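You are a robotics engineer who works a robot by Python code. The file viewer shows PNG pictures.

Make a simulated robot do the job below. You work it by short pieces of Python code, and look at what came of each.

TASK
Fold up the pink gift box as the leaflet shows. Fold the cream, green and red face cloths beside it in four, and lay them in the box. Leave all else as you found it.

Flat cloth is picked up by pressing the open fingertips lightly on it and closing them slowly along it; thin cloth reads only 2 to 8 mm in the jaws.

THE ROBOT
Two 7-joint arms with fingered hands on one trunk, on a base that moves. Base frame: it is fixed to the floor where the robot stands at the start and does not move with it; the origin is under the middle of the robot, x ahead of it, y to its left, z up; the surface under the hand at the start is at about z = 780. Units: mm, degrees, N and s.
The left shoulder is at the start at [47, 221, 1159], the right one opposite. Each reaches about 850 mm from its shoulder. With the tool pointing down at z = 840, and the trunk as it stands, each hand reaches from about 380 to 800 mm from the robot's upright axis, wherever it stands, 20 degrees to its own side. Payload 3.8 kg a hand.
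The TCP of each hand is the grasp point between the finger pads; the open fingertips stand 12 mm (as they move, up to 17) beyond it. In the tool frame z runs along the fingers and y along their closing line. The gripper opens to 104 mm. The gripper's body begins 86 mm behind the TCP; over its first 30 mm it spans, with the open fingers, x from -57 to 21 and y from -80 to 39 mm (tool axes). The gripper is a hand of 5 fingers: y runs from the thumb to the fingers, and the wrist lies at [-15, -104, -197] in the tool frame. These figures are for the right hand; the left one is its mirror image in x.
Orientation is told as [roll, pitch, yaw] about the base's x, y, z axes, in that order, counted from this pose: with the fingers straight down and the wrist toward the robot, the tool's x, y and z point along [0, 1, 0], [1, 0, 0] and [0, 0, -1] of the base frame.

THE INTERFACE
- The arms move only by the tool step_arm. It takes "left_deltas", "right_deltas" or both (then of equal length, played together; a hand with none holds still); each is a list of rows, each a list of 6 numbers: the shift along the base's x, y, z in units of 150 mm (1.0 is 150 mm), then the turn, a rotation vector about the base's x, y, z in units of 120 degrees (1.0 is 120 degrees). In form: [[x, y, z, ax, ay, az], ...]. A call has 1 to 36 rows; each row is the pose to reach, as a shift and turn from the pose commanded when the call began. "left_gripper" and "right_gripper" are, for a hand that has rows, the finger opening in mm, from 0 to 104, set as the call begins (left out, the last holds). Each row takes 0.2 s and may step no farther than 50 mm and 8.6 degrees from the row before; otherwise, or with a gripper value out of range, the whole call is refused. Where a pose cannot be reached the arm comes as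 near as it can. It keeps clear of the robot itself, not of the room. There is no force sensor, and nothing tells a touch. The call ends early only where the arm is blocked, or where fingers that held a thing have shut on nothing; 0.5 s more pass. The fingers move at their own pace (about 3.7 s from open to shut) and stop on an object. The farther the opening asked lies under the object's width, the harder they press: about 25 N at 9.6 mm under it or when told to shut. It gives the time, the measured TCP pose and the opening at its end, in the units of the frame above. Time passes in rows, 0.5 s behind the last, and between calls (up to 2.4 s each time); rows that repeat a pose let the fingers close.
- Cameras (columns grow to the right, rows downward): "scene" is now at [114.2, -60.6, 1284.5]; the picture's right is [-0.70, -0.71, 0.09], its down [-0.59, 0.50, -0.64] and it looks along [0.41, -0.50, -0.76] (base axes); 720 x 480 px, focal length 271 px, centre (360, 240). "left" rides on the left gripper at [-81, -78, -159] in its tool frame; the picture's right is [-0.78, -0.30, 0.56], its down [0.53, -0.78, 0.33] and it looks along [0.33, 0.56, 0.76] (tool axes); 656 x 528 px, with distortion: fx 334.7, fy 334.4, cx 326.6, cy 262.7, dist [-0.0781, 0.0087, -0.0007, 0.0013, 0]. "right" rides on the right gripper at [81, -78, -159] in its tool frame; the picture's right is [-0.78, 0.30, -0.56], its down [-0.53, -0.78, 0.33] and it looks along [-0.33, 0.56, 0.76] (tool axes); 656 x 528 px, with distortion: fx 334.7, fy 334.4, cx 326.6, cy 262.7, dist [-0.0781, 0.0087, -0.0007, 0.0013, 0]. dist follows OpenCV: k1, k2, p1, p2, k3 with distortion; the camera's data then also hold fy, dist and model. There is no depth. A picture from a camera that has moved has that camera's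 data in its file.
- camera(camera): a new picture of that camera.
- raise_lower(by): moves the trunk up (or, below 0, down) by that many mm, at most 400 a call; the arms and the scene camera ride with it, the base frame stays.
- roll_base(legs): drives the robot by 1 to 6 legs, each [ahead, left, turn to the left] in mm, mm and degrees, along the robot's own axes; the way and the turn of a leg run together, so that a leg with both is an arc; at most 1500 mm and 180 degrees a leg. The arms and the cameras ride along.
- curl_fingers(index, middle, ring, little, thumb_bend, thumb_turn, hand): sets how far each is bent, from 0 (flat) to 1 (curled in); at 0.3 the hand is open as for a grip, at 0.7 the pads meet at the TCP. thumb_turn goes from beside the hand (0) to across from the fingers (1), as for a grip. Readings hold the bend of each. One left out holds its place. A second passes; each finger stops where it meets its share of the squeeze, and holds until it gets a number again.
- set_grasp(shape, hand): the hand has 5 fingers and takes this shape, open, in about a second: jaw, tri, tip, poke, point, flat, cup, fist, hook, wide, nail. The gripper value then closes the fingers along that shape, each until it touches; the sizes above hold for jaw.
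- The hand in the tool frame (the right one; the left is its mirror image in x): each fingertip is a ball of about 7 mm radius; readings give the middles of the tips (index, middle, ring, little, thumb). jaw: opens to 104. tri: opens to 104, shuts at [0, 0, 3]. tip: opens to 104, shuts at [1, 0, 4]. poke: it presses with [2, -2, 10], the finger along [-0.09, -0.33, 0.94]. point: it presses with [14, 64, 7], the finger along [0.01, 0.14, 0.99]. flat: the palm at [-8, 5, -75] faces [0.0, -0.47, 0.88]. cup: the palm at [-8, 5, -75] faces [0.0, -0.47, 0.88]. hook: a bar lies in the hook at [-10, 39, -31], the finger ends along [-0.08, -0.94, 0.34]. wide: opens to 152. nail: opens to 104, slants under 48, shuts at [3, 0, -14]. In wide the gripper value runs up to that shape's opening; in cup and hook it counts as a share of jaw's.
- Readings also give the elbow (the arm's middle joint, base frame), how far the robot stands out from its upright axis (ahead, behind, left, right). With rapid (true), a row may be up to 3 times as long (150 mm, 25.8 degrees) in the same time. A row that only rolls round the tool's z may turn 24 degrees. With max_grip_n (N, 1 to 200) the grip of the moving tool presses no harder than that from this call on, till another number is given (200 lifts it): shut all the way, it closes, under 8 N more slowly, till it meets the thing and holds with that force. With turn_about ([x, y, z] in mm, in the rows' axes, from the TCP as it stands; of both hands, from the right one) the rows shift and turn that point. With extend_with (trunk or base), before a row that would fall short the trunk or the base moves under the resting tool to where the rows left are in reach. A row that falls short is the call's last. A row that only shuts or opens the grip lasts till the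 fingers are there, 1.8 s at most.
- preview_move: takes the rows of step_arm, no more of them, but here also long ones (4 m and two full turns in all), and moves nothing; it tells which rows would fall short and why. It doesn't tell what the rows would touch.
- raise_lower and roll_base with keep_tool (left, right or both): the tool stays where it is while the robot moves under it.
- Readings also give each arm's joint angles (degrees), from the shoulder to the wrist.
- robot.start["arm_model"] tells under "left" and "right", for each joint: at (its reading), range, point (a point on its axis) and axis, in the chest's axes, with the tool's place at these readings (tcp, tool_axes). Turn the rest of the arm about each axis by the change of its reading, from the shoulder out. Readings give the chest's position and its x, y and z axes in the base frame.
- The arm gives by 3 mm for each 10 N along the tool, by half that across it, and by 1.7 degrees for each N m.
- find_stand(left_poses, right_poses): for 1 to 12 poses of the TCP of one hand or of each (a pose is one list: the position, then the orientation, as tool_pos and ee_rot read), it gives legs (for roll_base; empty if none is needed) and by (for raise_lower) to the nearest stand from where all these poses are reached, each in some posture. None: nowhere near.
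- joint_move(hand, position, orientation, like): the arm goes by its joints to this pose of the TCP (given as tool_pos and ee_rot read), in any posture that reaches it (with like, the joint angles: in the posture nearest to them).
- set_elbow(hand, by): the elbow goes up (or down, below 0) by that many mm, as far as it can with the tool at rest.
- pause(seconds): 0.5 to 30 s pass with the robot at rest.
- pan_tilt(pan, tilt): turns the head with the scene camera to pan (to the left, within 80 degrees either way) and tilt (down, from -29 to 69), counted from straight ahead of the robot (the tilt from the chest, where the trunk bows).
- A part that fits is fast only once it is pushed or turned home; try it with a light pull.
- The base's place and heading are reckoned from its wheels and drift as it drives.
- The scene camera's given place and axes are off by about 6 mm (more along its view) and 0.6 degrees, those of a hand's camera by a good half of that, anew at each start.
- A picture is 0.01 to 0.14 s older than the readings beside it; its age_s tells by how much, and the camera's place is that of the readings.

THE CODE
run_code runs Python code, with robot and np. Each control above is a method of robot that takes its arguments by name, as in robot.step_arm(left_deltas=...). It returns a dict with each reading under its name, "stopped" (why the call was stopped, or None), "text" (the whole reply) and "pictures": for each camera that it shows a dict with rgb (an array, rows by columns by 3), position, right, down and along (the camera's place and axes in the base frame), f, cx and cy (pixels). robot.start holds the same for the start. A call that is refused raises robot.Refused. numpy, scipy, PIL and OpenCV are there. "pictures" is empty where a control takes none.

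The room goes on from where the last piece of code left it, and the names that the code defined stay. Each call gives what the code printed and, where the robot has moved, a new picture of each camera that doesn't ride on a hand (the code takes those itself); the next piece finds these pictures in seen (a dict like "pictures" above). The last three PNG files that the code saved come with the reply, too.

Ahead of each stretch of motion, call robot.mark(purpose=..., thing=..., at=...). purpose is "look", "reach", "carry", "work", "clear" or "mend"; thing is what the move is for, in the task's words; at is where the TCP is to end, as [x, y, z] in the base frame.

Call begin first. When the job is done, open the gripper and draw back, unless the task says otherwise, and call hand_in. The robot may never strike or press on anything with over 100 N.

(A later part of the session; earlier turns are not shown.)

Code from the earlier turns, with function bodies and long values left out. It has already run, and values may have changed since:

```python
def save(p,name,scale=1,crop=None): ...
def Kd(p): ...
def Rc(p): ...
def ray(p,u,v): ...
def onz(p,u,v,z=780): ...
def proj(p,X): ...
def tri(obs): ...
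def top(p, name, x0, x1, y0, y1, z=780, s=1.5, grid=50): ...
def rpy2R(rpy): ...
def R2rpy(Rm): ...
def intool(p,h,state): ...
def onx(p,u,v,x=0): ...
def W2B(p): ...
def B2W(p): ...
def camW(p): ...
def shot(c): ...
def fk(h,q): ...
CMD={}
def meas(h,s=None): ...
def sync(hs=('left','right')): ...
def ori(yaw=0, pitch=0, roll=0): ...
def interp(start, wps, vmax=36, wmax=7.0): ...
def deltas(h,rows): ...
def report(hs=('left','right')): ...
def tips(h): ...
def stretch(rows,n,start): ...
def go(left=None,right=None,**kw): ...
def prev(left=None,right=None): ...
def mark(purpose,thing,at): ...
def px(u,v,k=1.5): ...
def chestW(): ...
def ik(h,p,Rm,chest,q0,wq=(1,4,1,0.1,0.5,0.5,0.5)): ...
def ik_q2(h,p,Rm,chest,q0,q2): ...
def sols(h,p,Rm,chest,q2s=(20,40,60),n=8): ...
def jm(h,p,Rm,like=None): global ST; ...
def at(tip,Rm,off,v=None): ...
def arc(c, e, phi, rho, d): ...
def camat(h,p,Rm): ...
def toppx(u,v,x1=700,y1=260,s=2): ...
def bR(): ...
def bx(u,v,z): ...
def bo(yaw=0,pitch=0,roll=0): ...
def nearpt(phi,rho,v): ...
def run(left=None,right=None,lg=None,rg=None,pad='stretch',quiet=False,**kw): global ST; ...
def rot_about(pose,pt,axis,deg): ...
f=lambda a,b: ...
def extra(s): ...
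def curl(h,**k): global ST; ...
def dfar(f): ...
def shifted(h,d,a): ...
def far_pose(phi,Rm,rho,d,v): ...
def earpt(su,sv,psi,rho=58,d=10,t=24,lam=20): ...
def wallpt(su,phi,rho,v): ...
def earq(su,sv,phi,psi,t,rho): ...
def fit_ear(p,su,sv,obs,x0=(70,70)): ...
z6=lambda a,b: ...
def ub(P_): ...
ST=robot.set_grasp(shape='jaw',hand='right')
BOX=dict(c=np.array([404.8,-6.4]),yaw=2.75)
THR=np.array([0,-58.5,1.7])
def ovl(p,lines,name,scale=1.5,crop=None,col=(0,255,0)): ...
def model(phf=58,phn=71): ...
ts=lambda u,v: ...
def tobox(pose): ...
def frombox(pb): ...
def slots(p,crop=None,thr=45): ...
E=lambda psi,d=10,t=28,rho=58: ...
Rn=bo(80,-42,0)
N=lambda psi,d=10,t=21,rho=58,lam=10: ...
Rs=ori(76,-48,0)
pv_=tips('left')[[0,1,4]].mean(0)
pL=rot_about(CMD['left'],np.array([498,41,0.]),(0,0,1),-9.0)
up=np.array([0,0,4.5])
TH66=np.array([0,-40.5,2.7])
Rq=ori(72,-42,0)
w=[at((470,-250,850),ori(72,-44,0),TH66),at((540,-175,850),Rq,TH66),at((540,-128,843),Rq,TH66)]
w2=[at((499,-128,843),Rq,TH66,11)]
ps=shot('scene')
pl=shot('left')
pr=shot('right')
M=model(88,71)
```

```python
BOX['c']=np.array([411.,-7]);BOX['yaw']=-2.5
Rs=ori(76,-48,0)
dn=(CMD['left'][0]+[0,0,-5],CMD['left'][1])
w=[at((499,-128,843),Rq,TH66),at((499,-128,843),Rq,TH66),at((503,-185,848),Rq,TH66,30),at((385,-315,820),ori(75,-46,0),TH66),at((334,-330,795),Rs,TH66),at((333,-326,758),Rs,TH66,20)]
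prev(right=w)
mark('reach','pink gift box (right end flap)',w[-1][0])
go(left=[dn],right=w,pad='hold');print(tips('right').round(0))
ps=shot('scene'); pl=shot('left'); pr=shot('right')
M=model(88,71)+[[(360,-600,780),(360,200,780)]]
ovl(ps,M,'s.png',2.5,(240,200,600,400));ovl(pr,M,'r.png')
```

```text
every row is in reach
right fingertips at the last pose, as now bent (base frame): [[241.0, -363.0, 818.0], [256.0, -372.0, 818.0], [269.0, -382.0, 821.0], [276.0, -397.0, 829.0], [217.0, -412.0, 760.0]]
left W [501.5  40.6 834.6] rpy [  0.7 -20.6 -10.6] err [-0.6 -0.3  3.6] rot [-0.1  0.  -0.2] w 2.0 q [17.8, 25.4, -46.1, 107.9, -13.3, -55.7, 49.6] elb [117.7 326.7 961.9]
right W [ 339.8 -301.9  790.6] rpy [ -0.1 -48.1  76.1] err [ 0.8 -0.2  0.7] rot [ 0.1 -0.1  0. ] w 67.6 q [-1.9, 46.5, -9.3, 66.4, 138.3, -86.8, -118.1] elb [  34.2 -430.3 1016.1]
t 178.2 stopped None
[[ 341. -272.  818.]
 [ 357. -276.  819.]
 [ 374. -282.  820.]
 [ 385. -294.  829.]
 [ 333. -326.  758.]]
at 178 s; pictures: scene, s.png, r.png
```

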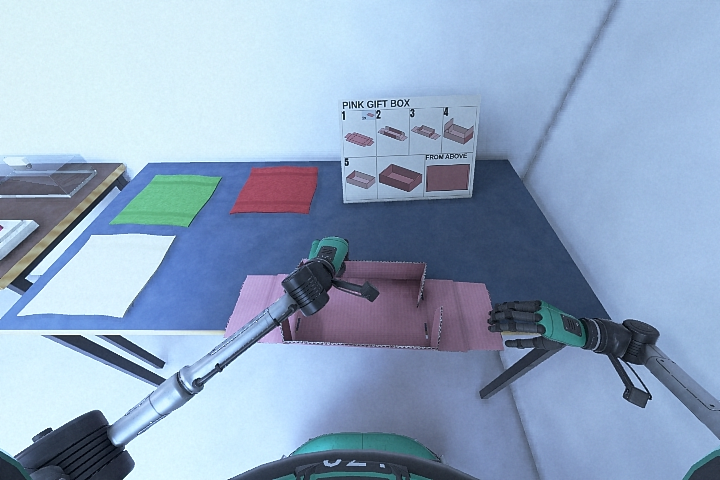

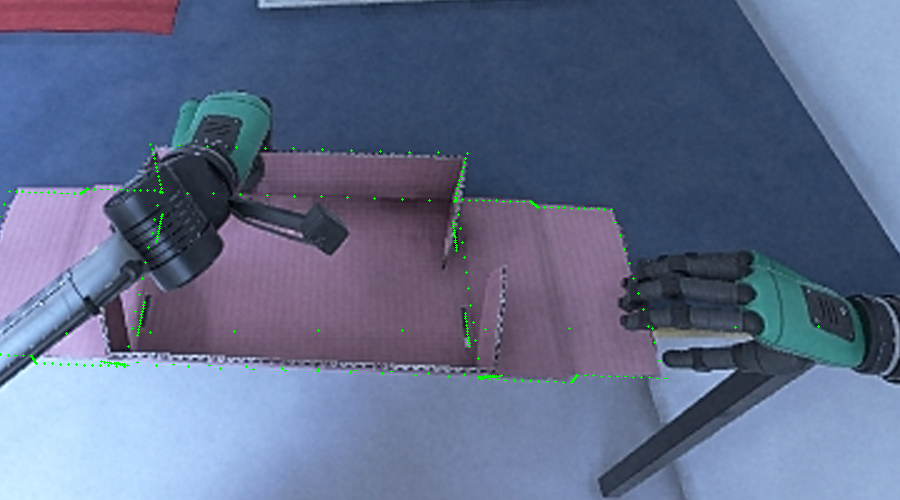

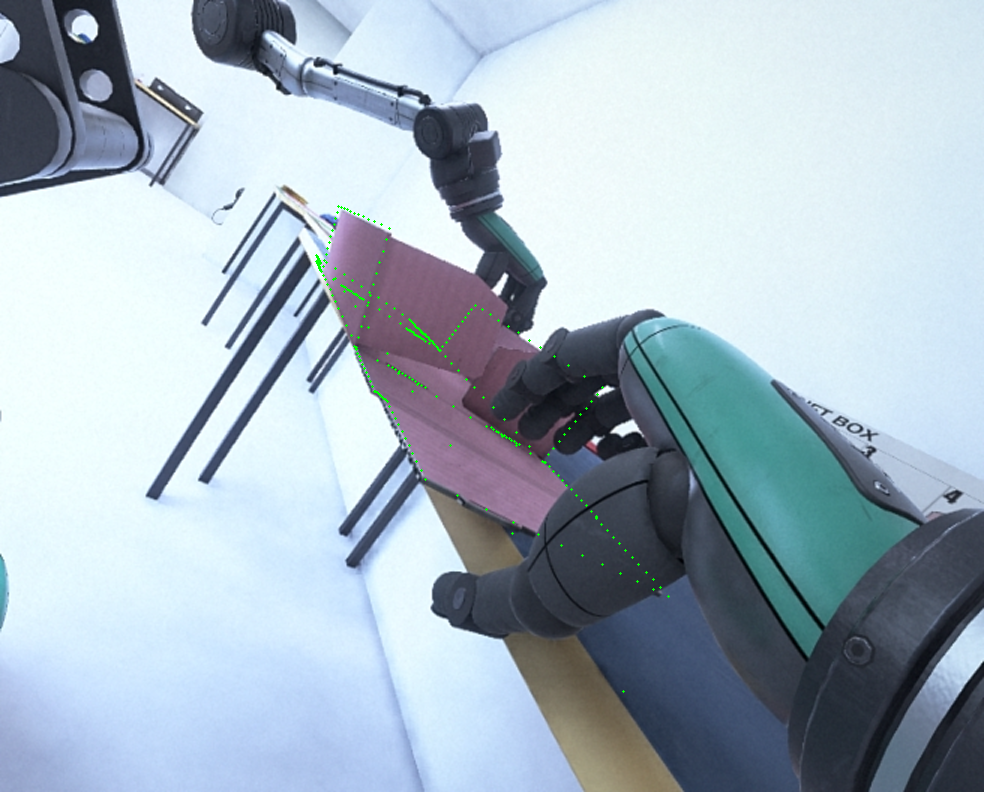

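```python
def flap(sv,phi,rho,d,u): return arc(bx(u,sv*148,782),bR()@np.array([0,sv,0.]),phi,rho,d)
w=[at(flap(-1,0,135,23,-65),Rs,TH66,20)]
mark('work','pink gift box (right end flap)',at(flap(-1,36,135,11,-15),Rs,TH66)[0])
for phi,d,u in ((5,15,-65),(11,13,-65),(17,13,-60),(24,12,-45),(31,12,-28)):
    w.append(at(flap(-1,phi,135,d,u),Rs,TH66,22))
go(right=w);report(['left']);print(tips('right').round(0))
ps=shot('scene'); pl=shot('left'); pr=shot('right')
M=model(88,71)
ovl(ps,M,'s.png',2.5,(240,200,600,400));ovl(pl,M,'l.png');ovl(pr,M,'r.png')
```

```text
right W [ 377.5 -251.7  873.4] rpy [  0.1 -47.9  76. ] err [ 0.2 -0.7  0.3] rot [-0.1  0.1  0.1] w 67.9 q [-4.1, 52.0, -7.4, 86.5, 141.1, -73.9, -105.1] elb [  29.8 -449.5 1037. ]
t 180.5 stopped None
left W [502.4  41.4 834.8] rpy [  0.7 -20.6 -10.5] err [0.3 0.4 3.8] rot [-0.1  0.  -0.1] w 1.4 q [17.9, 25.4, -46.1, 108.0, -13.3, -55.8, 49.6] elb [117.7 326.7 961.9]
t 180.5 stopped None
[[ 379. -221.  900.]
 [ 395. -225.  901.]
 [ 412. -232.  903.]
 [ 423. -244.  911.]
 [ 371. -276.  840.]]
at 180 s; pictures: scene, s.png, l.png, r.png
```

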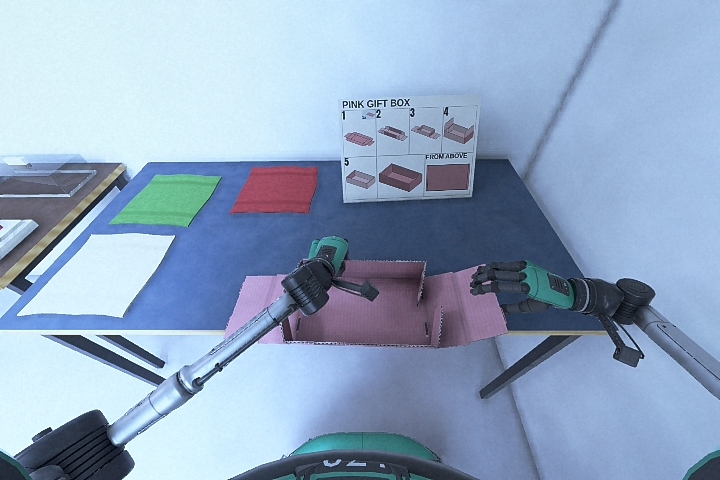

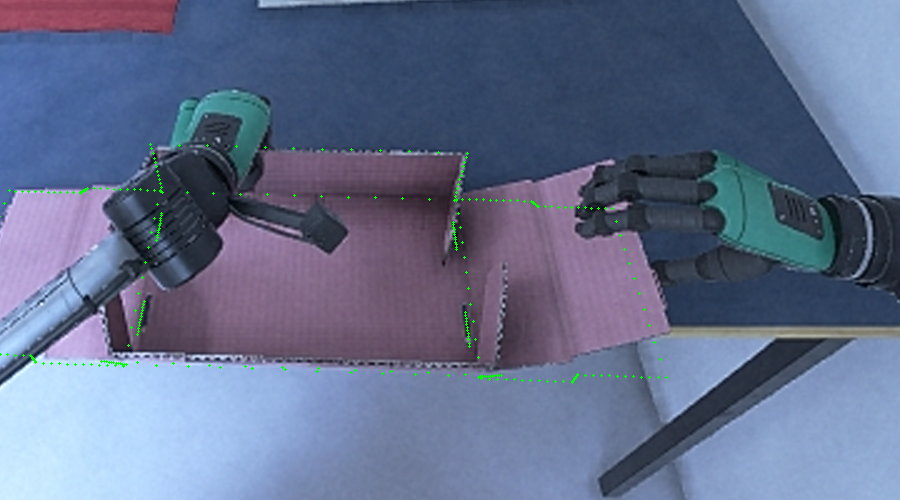

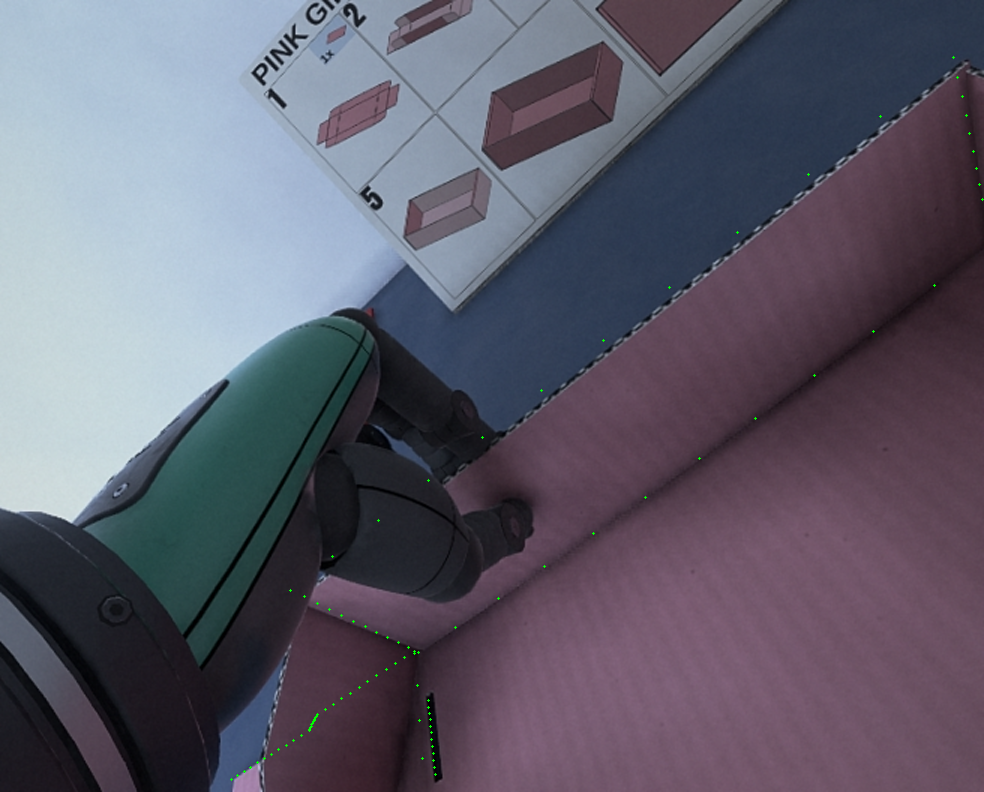

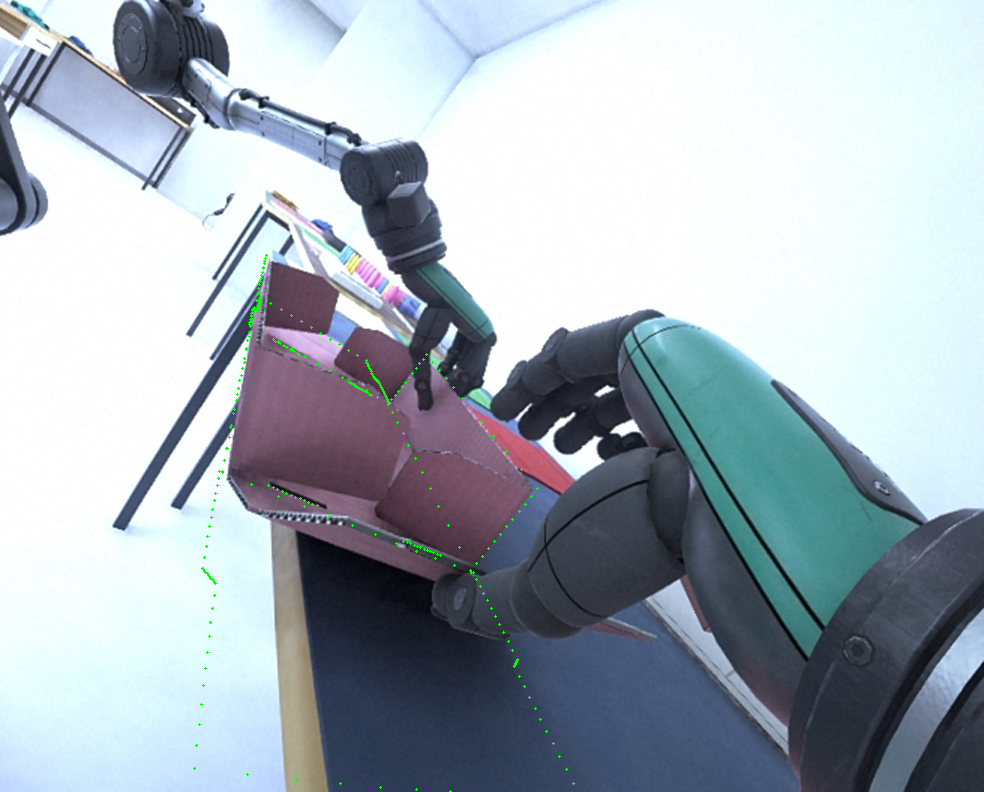

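```python
w=[]
for phi,rho,d,u,pt,yw in ((40,133,11,-8,-47,78),(50,130,10,8,-46,80),(60,128,10,18,-45,82),(70,126,9,22,-44,84),(80,126,9,24,-43,86),(86,126,9,24,-42,87),(92,126,9,24,-42,87)):
    w.append(at(flap(-1,phi,rho,d,u),ori(yw,pt,0),TH66,30))
mark('work','pink gift box (right end flap)',w[-1][0])
go(right=w);report(['left']);print(tips('right').round(0))
ps=shot('scene'); pl=shot('left'); pr=shot('right')
def endm(sv,phi=90,a1=0,a2=0):
    e=lambda a:np.array([0,sv*np.cos(np.radians(a)),np.sin(np.radians(a))])
    p0_=np.array([0,sv*148,782.]);p1=p0_+74*e(phi);p2=p1+6.5*e(phi+a1);p3=p2+72*e(phi+a1+a2)
    U=np.array([1.,0,0])
    return [[bx(*q) for q in (p0_+88*U,p1+88*U,p1-88*U,p0_-88*U)],[bx(*q) for q in (p2+82*U,p3+82*U,p3-82*U,p2-82*U,p2+82*U)]]
M=model(88,71)[:1]+endm(-1,90)
ovl(ps,M,'s.png',2.5,(240,200,600,400));ovl(pl,M,'l.png');ovl(pr,M,'r.png')
```

```text
right W [ 430.4 -132.7  937.8] rpy [  0.2 -42.   86.8] err [ 0.6 -0.4  0.5] rot [ 0.   0.1 -0.1] w 64.4 q [21.7, 46.4, -25.2, 92.4, 126.9, -69.1, -84.9] elb [ 116.5 -424.7 1030. ]
t 183.1 stopped None
left W [502.5  41.4 834.7] rpy [  0.8 -20.6 -10.4] err [0.4 0.5 3.7] rot [ 0. -0. -0.] w 2.0 q [17.8, 25.4, -46.1, 107.8, -13.4, -55.6, 49.7] elb [117.8 325.8 963. ]
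t 183.1 stopped None
[[ 426. -100.  962.]
 [ 442. -101.  963.]
 [ 461. -104.  964.]
 [ 473. -113.  973.]
 [ 429. -162.  908.]]
at 183 s; pictures: scene, s.png, l.png, r.png
```

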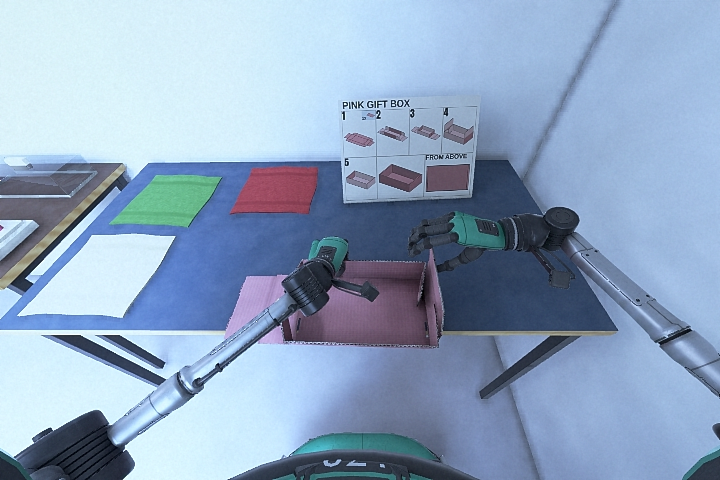

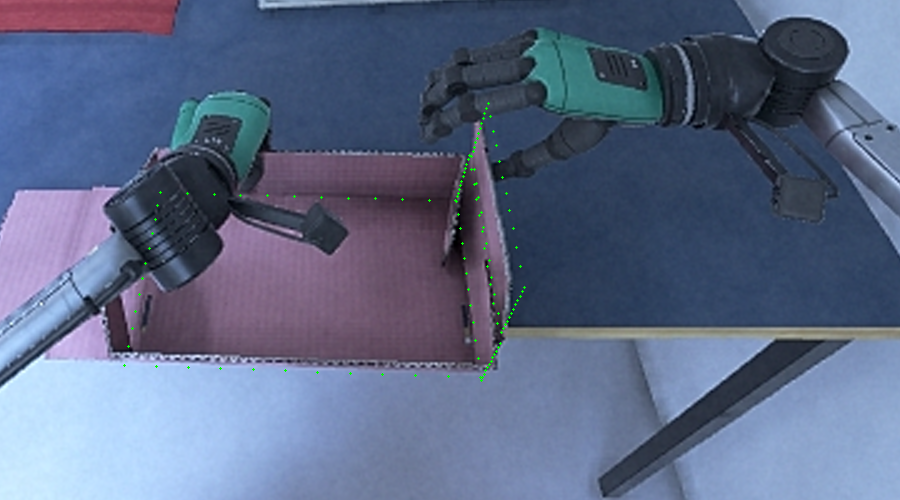

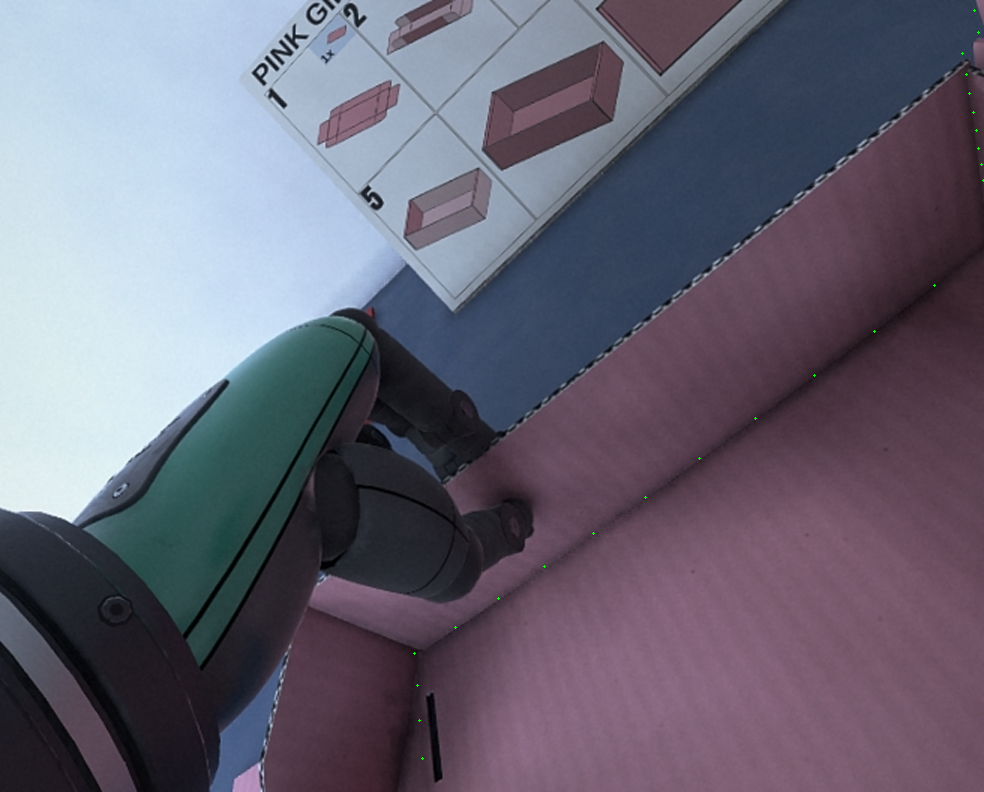

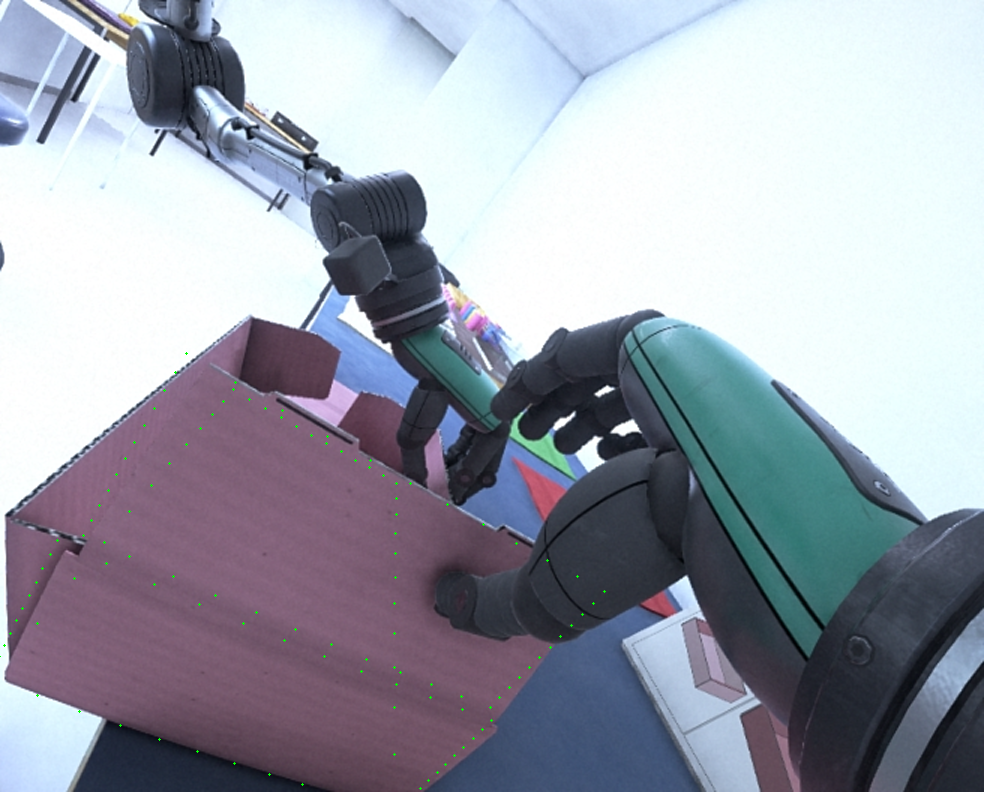

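```python
ts2=lambda u,v:(240+(u+.5)/2.5-.5,200+(v+.5)/2.5-.5)
for nm,a,b in (('tip near',(510,288),(213,367)),):
    q=tri([(ps,*ts2(*a)),(pr,*px(*b))]);print(nm,q)
    try: print(ub(q[0] if isinstance(q,tuple) else q))
    except Exception as e: print(e)
Rf=bo(90,-46,0)
w=[at(bx(22,-215,897),bo(90,-44,0),TH66,30),at(bx(14,-328,874),Rf,TH66)]
mark('reach','pink gift box (right inner wall)',w[-1][0])
go(right=w);print(tips('right').round(0))
ps=shot('scene'); pl=shot('left'); pr=shot('right')
M=model(88,71)[:1]+endm(-1,48,3,3)
ovl(ps,M,'s.png',2.5,(240,200,600,400));ovl(pr,M,'r.png')
```

```text
tip near (array([ 327.3, -142.9,  929.6]), [2.7232585033634162, 2.7232585033633447])
[ -77.7 -139.4  146.6]
right W [ 411.6 -309.3  905.5] rpy [  0.1 -46.2  87.6] err [-0.3 -0.2  0.5] rot [0.2 0.1 0.2] w 67.3 q [21.5, 51.9, -18.5, 64.8, 137.3, -95.8, -102.7] elb [ 109.4 -445.9 1051. ]
t 185.0 stopped None
[[ 407. -279.  932.]
 [ 423. -279.  933.]
 [ 441. -282.  934.]
 [ 454. -291.  943.]
 [ 411. -336.  873.]]
at 185 s; pictures: scene, s.png, r.png
```

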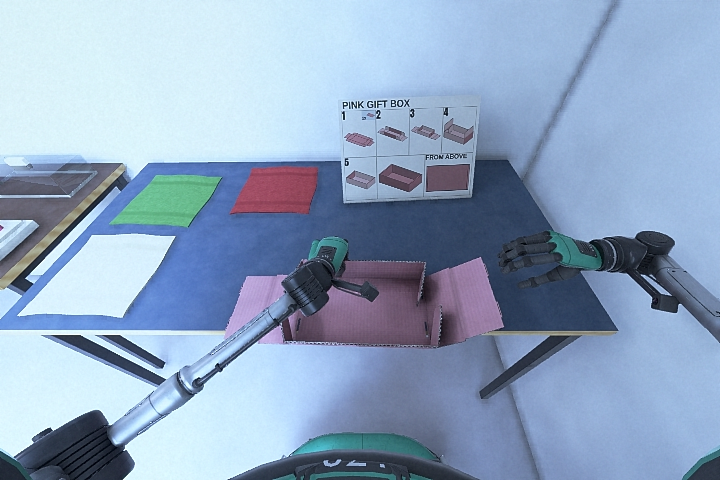

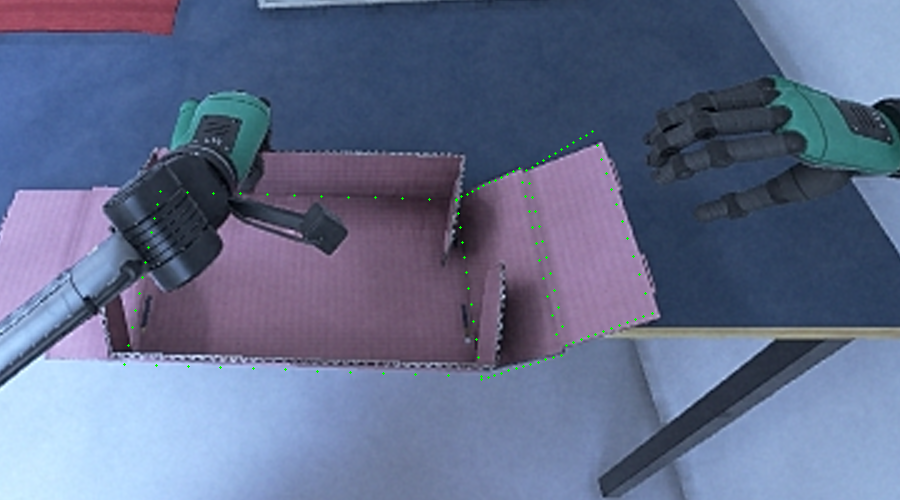

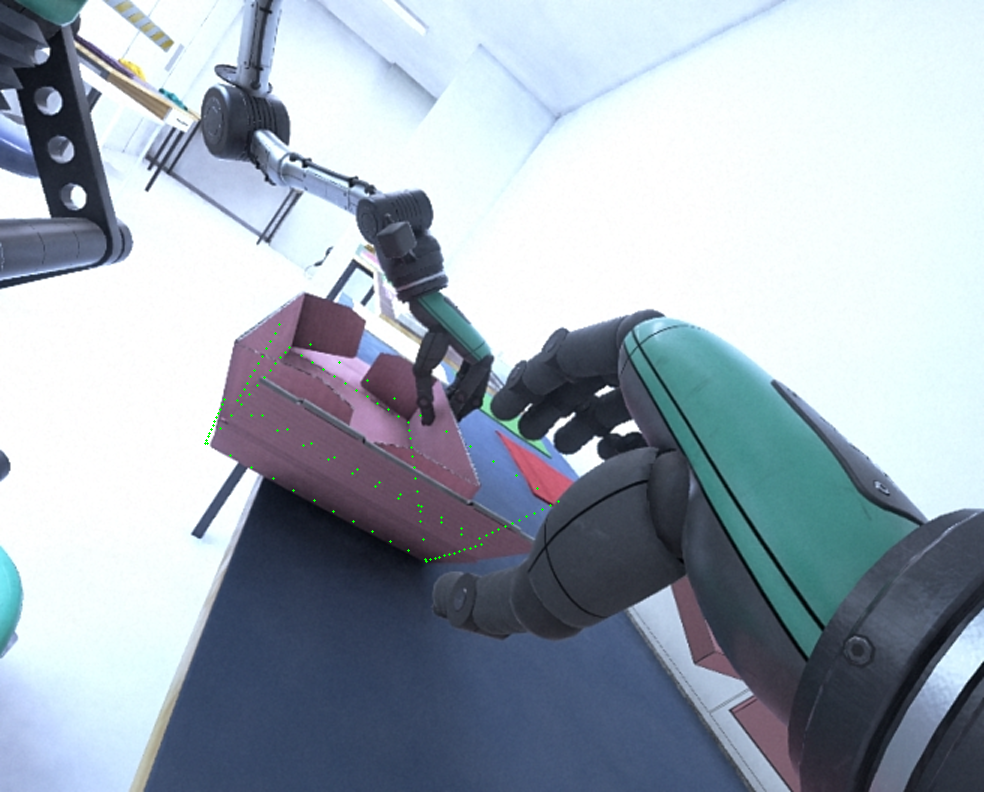

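```python
q=tri([(ps,*ts2(659,316)),(pr,*px(262,378))]);print(q,ub(q[0])+[0,0,783])
FT66=np.array([0,39.5,3.7])
def roll(sv,al,rho=55,d=8.5,u=0):
    a=np.radians(al);H=np.array([148-6.5*min(1,al/90),857.])
    if al>0: rho=rho-3*min(1,al/90)
    v_=H[0]-rho*np.sin(a)+d*np.cos(a);z_=H[1]+rho*np.cos(a)+d*np.sin(a)
    return bx(u,sv*v_,z_)
w=[at(bx(12,-282,898),bo(90,-43,0),FT66),at(bx(12,-278,862),bo(90,-42,0),FT66),at(flap(-1,41,134,14,12),bo(90,-42,0),FT66,25)]
w2=[at(flap(-1,phi,rho,d,12),bo(90,pt,0),FT66,30) for phi,rho,d,pt in ((50,134,11,-42),(60,133,10,-42),(70,132,9,-42),(80,131,9,-41),(88,130,9,-40))]
w2+=[at(roll(-1,al,58,u=u),bo(90,pt,0),FT66,16) for al,u,pt in ((15,10,-39),(30,8,-38),(45,5,-37),(60,2,-35),(75,-2,-33),(90,-6,-31))]
for x in w2[-6:]: print((ub(x[0]+x[1]@TH66)+[0,0,783]).round(0),(ub(x[0]+x[1]@FT66)+[0,0,783]).round(0))
prev(right=w+w2)
mark('work','pink gift box (right inner wall)',w2[-1][0])
go(right=w+w2);report(['left']);print(np.array([ub(t)+[0,0,783] for t in tips('right')]).round(0))
ps=shot('scene'); pl=shot('left'); pr=shot('right')
M=model(88,71)[:1]+endm(-1,90,60,30)
ovl(ps,M,'s.png',2.5,(240,200,600,400));ovl(pl,M,'l.png');ovl(pr,M,'r.png')
```

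```text
(array([ 324.8, -262.2,  880.9]), [0.18414690838877562, 0.18414690838878403]) [ -75.  -258.7  880.9]
[  10. -203.  865.] [  10. -140.  915.]
[   8. -188.  862.] [   8. -125.  911.]
[   5. -175.  856.] [   5. -111.  903.]
[   2. -166.  847.] [  2. -99. 892.]
[  -2. -159.  837.] [ -2. -91. 880.]
[  -6. -156.  825.] [ -6. -86. 866.]
every row is in reach
right fingertips at the last pose, as now bent (base frame): [[348.0, -209.0, 866.0], [364.0, -215.0, 866.0], [380.0, -222.0, 870.0], [391.0, -232.0, 880.0], [330.0, -277.0, 825.0]]
right W [ 399.8 -128.4  850.5] rpy [  0.1 -31.4  87.2] err [0.1 0.5 2.2] rot [ 0.4  0.1 -0.2] w 69.0 q [17.0, 46.7, -30.0, 93.5, 116.3, -64.2, -86.9] elb [  99.2 -423.8 1023.2]
t 188.5 stopped None
left W [502.3  41.4 834.8] rpy [  0.8 -20.6 -10.5] err [0.2 0.5 3.8] rot [ 0.  -0.  -0.1] w 2.0 q [17.8, 25.4, -46.1, 107.8, -13.4, -55.6, 49.7] elb [117.7 326.7 963. ]
t 188.5 stopped None
[[ -12.  -86.  868.]
 [   5.  -84.  869.]
 [  23.  -87.  871.]
 [  36.  -93.  881.]
 [  -6. -156.  826.]]
at 188 s; pictures: scene, s.png, l.png, r.png
```

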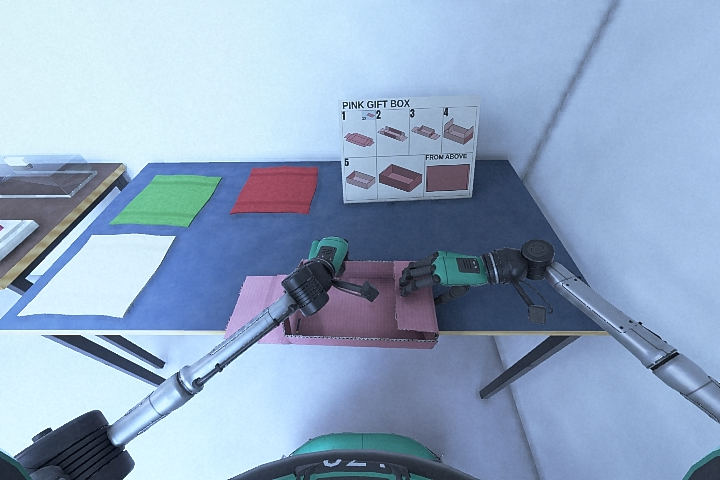

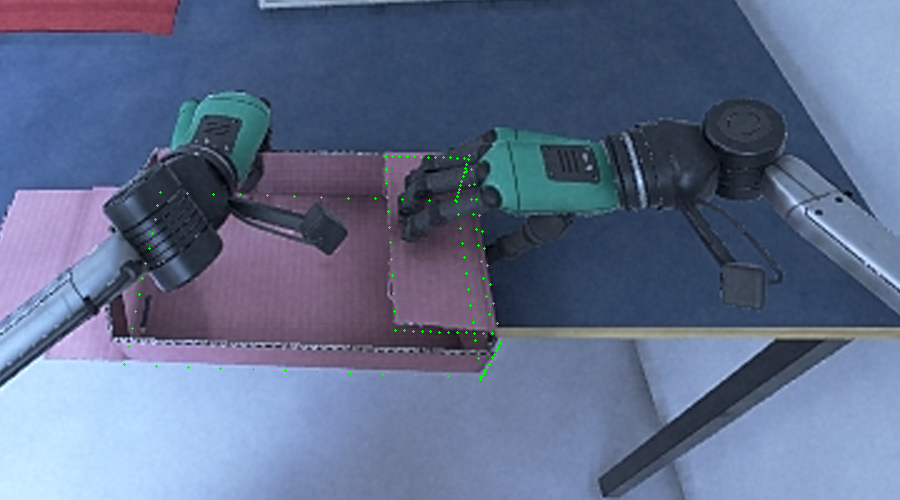

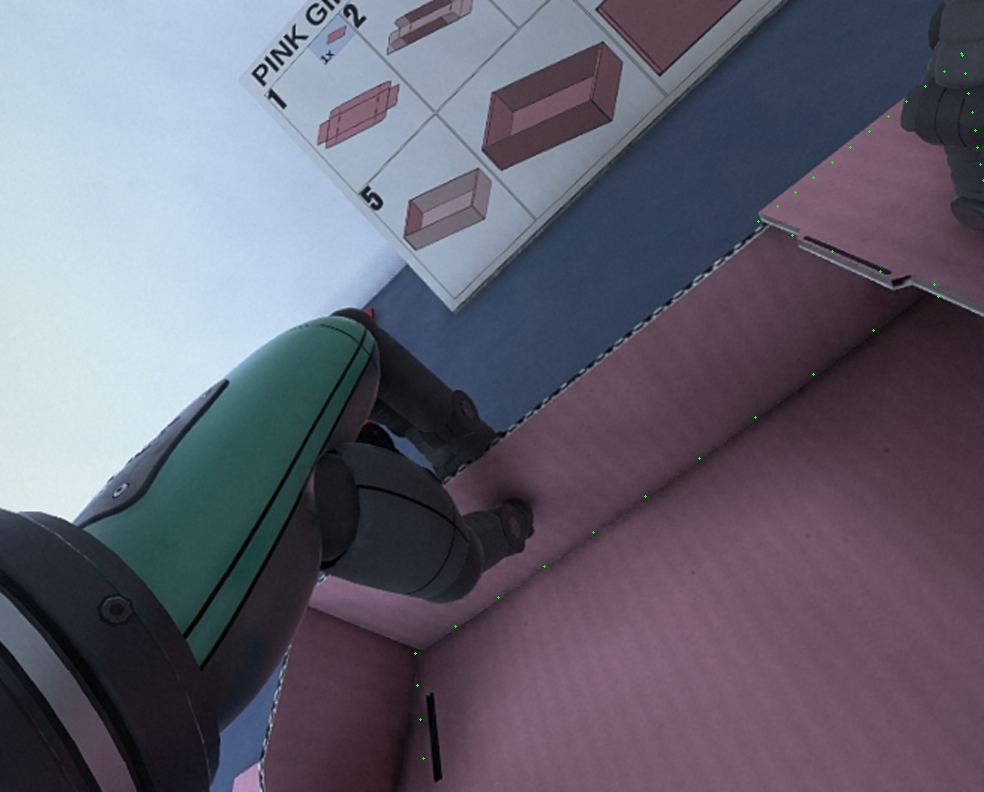

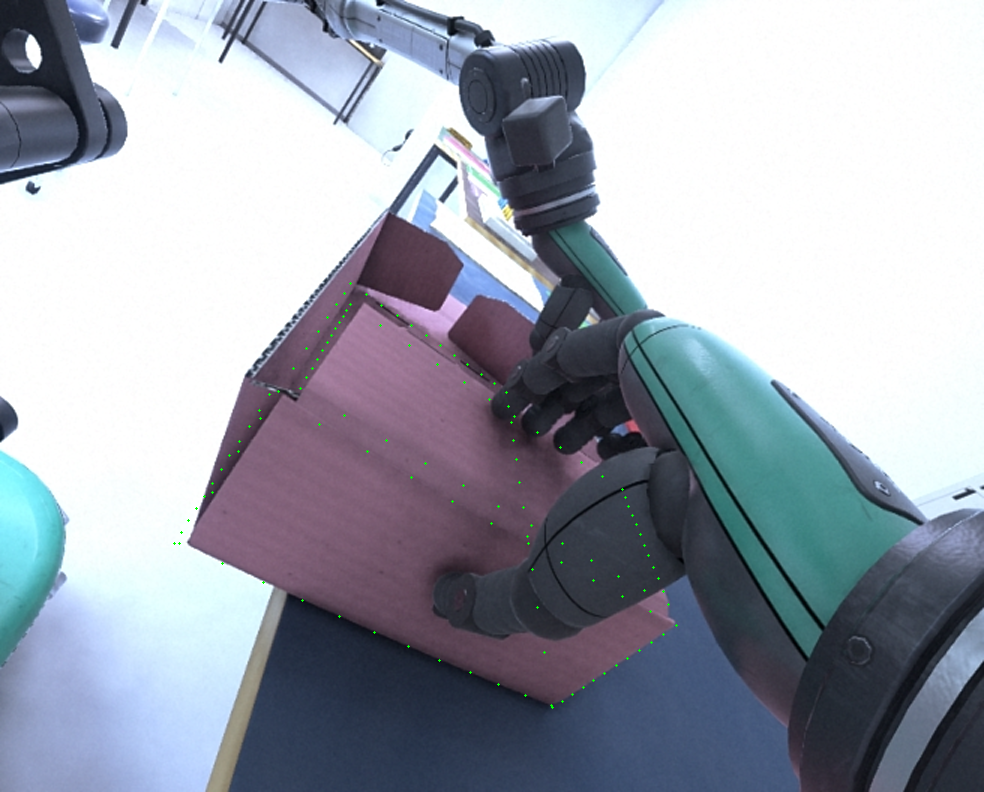

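```python
def rollpose(sv,al,pt,u=-6,vt=156.,rho=52):
    a=np.radians(al)
    vf=141.5-rho*np.sin(a)+8.5*np.cos(a);zf=857+rho*np.cos(a)+8.5*np.sin(a)
    s=vt-vf;sep=s/np.cos(np.radians(pt))
    Rm=bo(-90*sv,pt,0)
    return at(bx(u,sv*vf,zf),Rm,(0,sep/2,3.7),40),sep
w=[]
for al,pt in ((101,-28),(113,-25),(125,-21),(135,-18),(143,-15)):
    x,sep=rollpose(-1,al,pt);w.append(x);print(al,round(sep-14,1))
mark('work','pink gift box (right inner wall)',w[-1][0])
go(right=w,rg=41,max_grip_n=12);report(['left']);print(np.array([ub(t)+[0,0,783] for t in tips('right')]).round(0))
ps=shot('scene'); pl=shot('left'); pr=shot('right')
M=model(88,71)[:1]+endm(-1,90,85,58)
ovl(ps,M,'s.png',2.5,(240,200,600,400));ovl(pl,M,'l.png');ovl(pr,M,'r.png')
```

```text
101 62.1
113 58.5
125 52.4
135 46.2
143 40.4
TEXT: stopped in row 5 (right hand): the held thing left the tool; the commanded pose is now the measured one
STOPPED stopped in row 5 (right hand): the held thing left the tool; the commanded pose is now the measured one
right W [ 399.4 -137.1  817.9] rpy [ -0.1 -15.   87.5] err [0.1 0.2 0.8] rot [-0.  -0.1 -0. ] w 43.2 q [23.6, 49.6, -39.5, 97.4, 100.2, -60.3, -74.1] elb [ 115.5 -432.4 1038.9]
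t 190.5 stopped stopped in row 5 (right hand): the held thing left the tool; the commanded pose is now the measured one
Traceback (most recent call last):
  File "code102", line 11, in <module>
    go(right=w,rg=41,max_grip_n=12);report(['left']);print(np.array([ub(t)+[0,0,783] for t in tips('right')]).round(0))
    ~~^^^^^^^^^^^^^^^^^^^^^^^^^^^^^
  File "code8", line 90, in go
    return run(left=interp(CMD['left'],left) if left else None,right=interp(CMD['right'],right) if right else None,**kw)
  File "code35", line 25, in run
    print('STOPPED',ST['stopped']);report(rows.keys());sync(rows.keys());raise RuntimeError('stopped')
                                                                         ^^^^^^^^^^^^^^^^^^^^^^^^^^^^^
RuntimeError: stopped
at 191 s; pictures: scene
```

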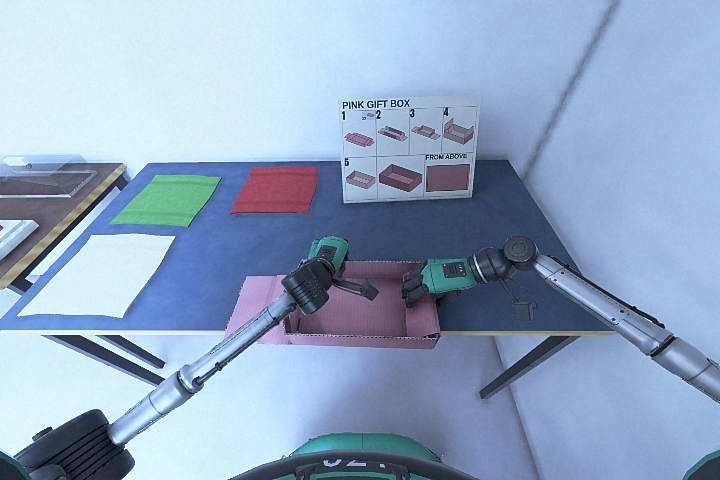

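```python
report();print(np.array([ub(t)+[0,0,783] for t in tips('right')]).round(0))
ps=shot('scene'); pl=shot('left'); pr=shot('right')
M=model(88,71)[:1]+endm(-1,90,85,58)
ovl(ps,M,'s.png',3.5,(260,230,500,370));ovl(pl,M,'l.png');ovl(pr,M,'r.png')
```

```text
left W [502.5  41.4 835. ] rpy [  0.6 -20.1 -10.4] err [0.4 0.5 4. ] rot [-0.1  0.5 -0.1] w 2.2 q [18.0, 25.4, -46.0, 107.9, -12.6, -56.0, 49.3] elb [119.2 325.9 963.1]
right W [ 399.4 -137.1  817.9] rpy [ -0.1 -15.   87.5] err [0. 0. 0.] rot [0. 0. 0.] w 43.2 q [23.6, 49.6, -39.5, 97.4, 100.2, -60.3, -74.1] elb [ 115.5 -432.4 1038.9]
t 190.5 stopped stopped in row 5 (right hand): the held thing left the tool; the commanded pose is now the measured one
[[ -13. -102.  821.]
 [   5. -102.  823.]
 [  22. -102.  826.]
 [  36. -108.  836.]
 [  -6. -156.  810.]]
at 191 s; pictures: s.png, l.png, r.png
```

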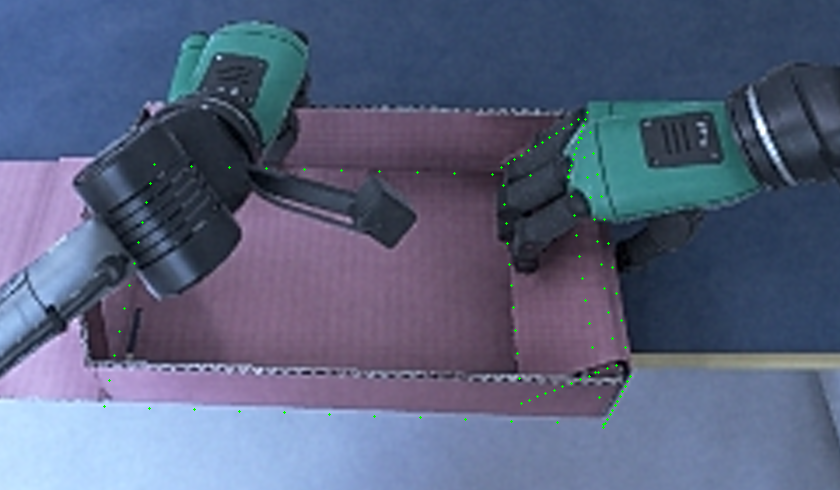

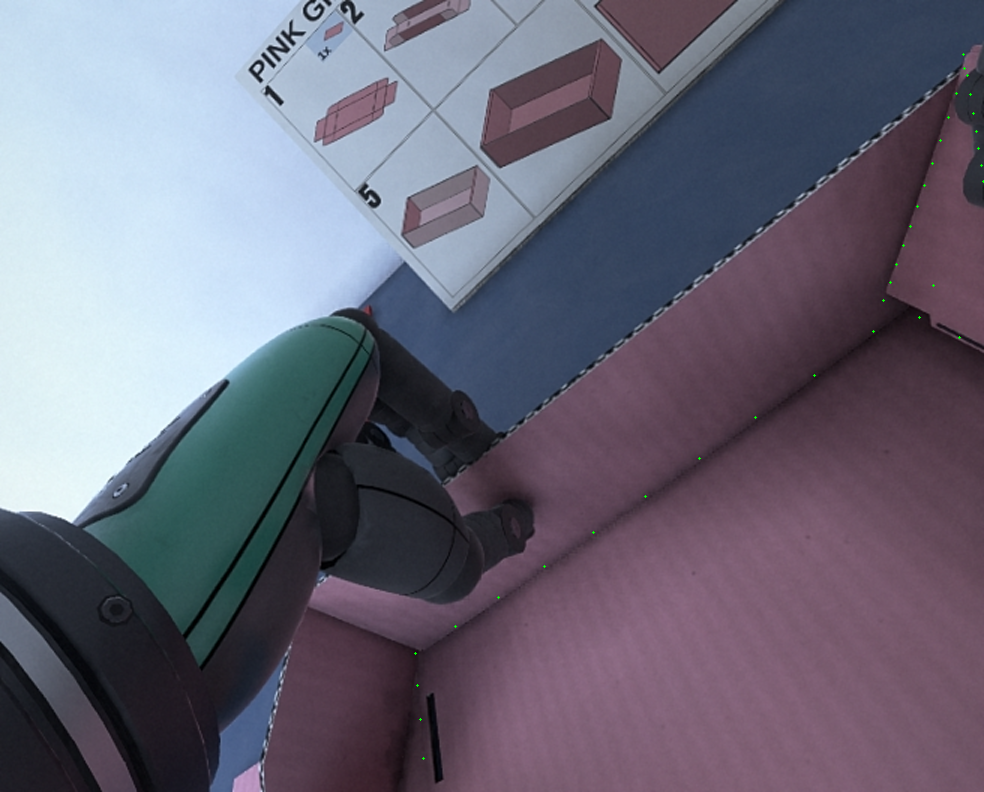

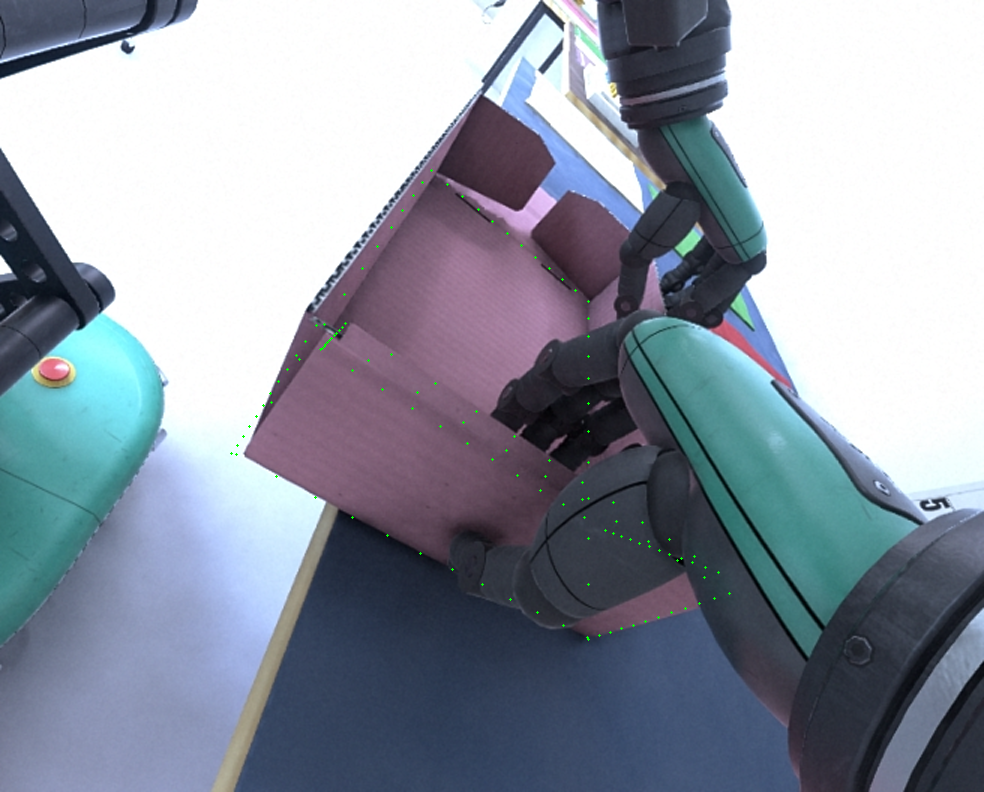

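```python
w=[]
for al,pt in ((151,-13),(159,-11),(166,-9),(172,-7),(177,-5),(180,-4),(180,-4),(180,-4)):
    x,sep=rollpose(-1,al,pt,rho=50);w.append(x);print(al,round(sep-14,1))
mark('work','pink gift box (right inner wall)',w[-1][0])
try: go(right=w,rg=0,max_grip_n=15)
except RuntimeError as e: print(e)
report(['left']);print(np.array([ub(t)+[0,0,783] for t in tips('right')]).round(0))
ps=shot('scene'); pl=shot('left'); pr=shot('right')
M=model(88,71)[:1]
ovl(ps,[],'s.png',3.5,(260,230,500,370));ovl(pl,M,'l.png');ovl(pr,M,'r.png')
```

```text
151 33.4
159 27.1
166 21.3
172 16.1
177 11.7
180 9.1
180 9.1
180 9.1
right W [ 398.8 -150.2  811.4] rpy [ 0.  -4.2 87.4] err [0.1 1.2 1.5] rot [ 0.2 -0.  -0.1] w 17.0 q [28.0, 50.6, -44.0, 100.4, 88.9, -62.3, -63.6] elb [ 128.  -434.8 1048. ]
t 192.8 stopped None
left W [502.3  41.4 834.8] rpy [  0.6 -20.2 -10.4] err [0.2 0.5 3.8] rot [-0.1  0.4 -0.1] w 2.7 q [17.9, 25.4, -46.0, 107.8, -12.7, -55.9, 49.4] elb [119.2 325.9 963.1]
t 192.8 stopped None
[[ -12. -129.  809.]
 [   5. -128.  810.]
 [  21. -122.  814.]
 [  37. -131.  825.]
 [  -7. -153.  810.]]
at 193 s; pictures: scene, s.png, l.png, r.png
```

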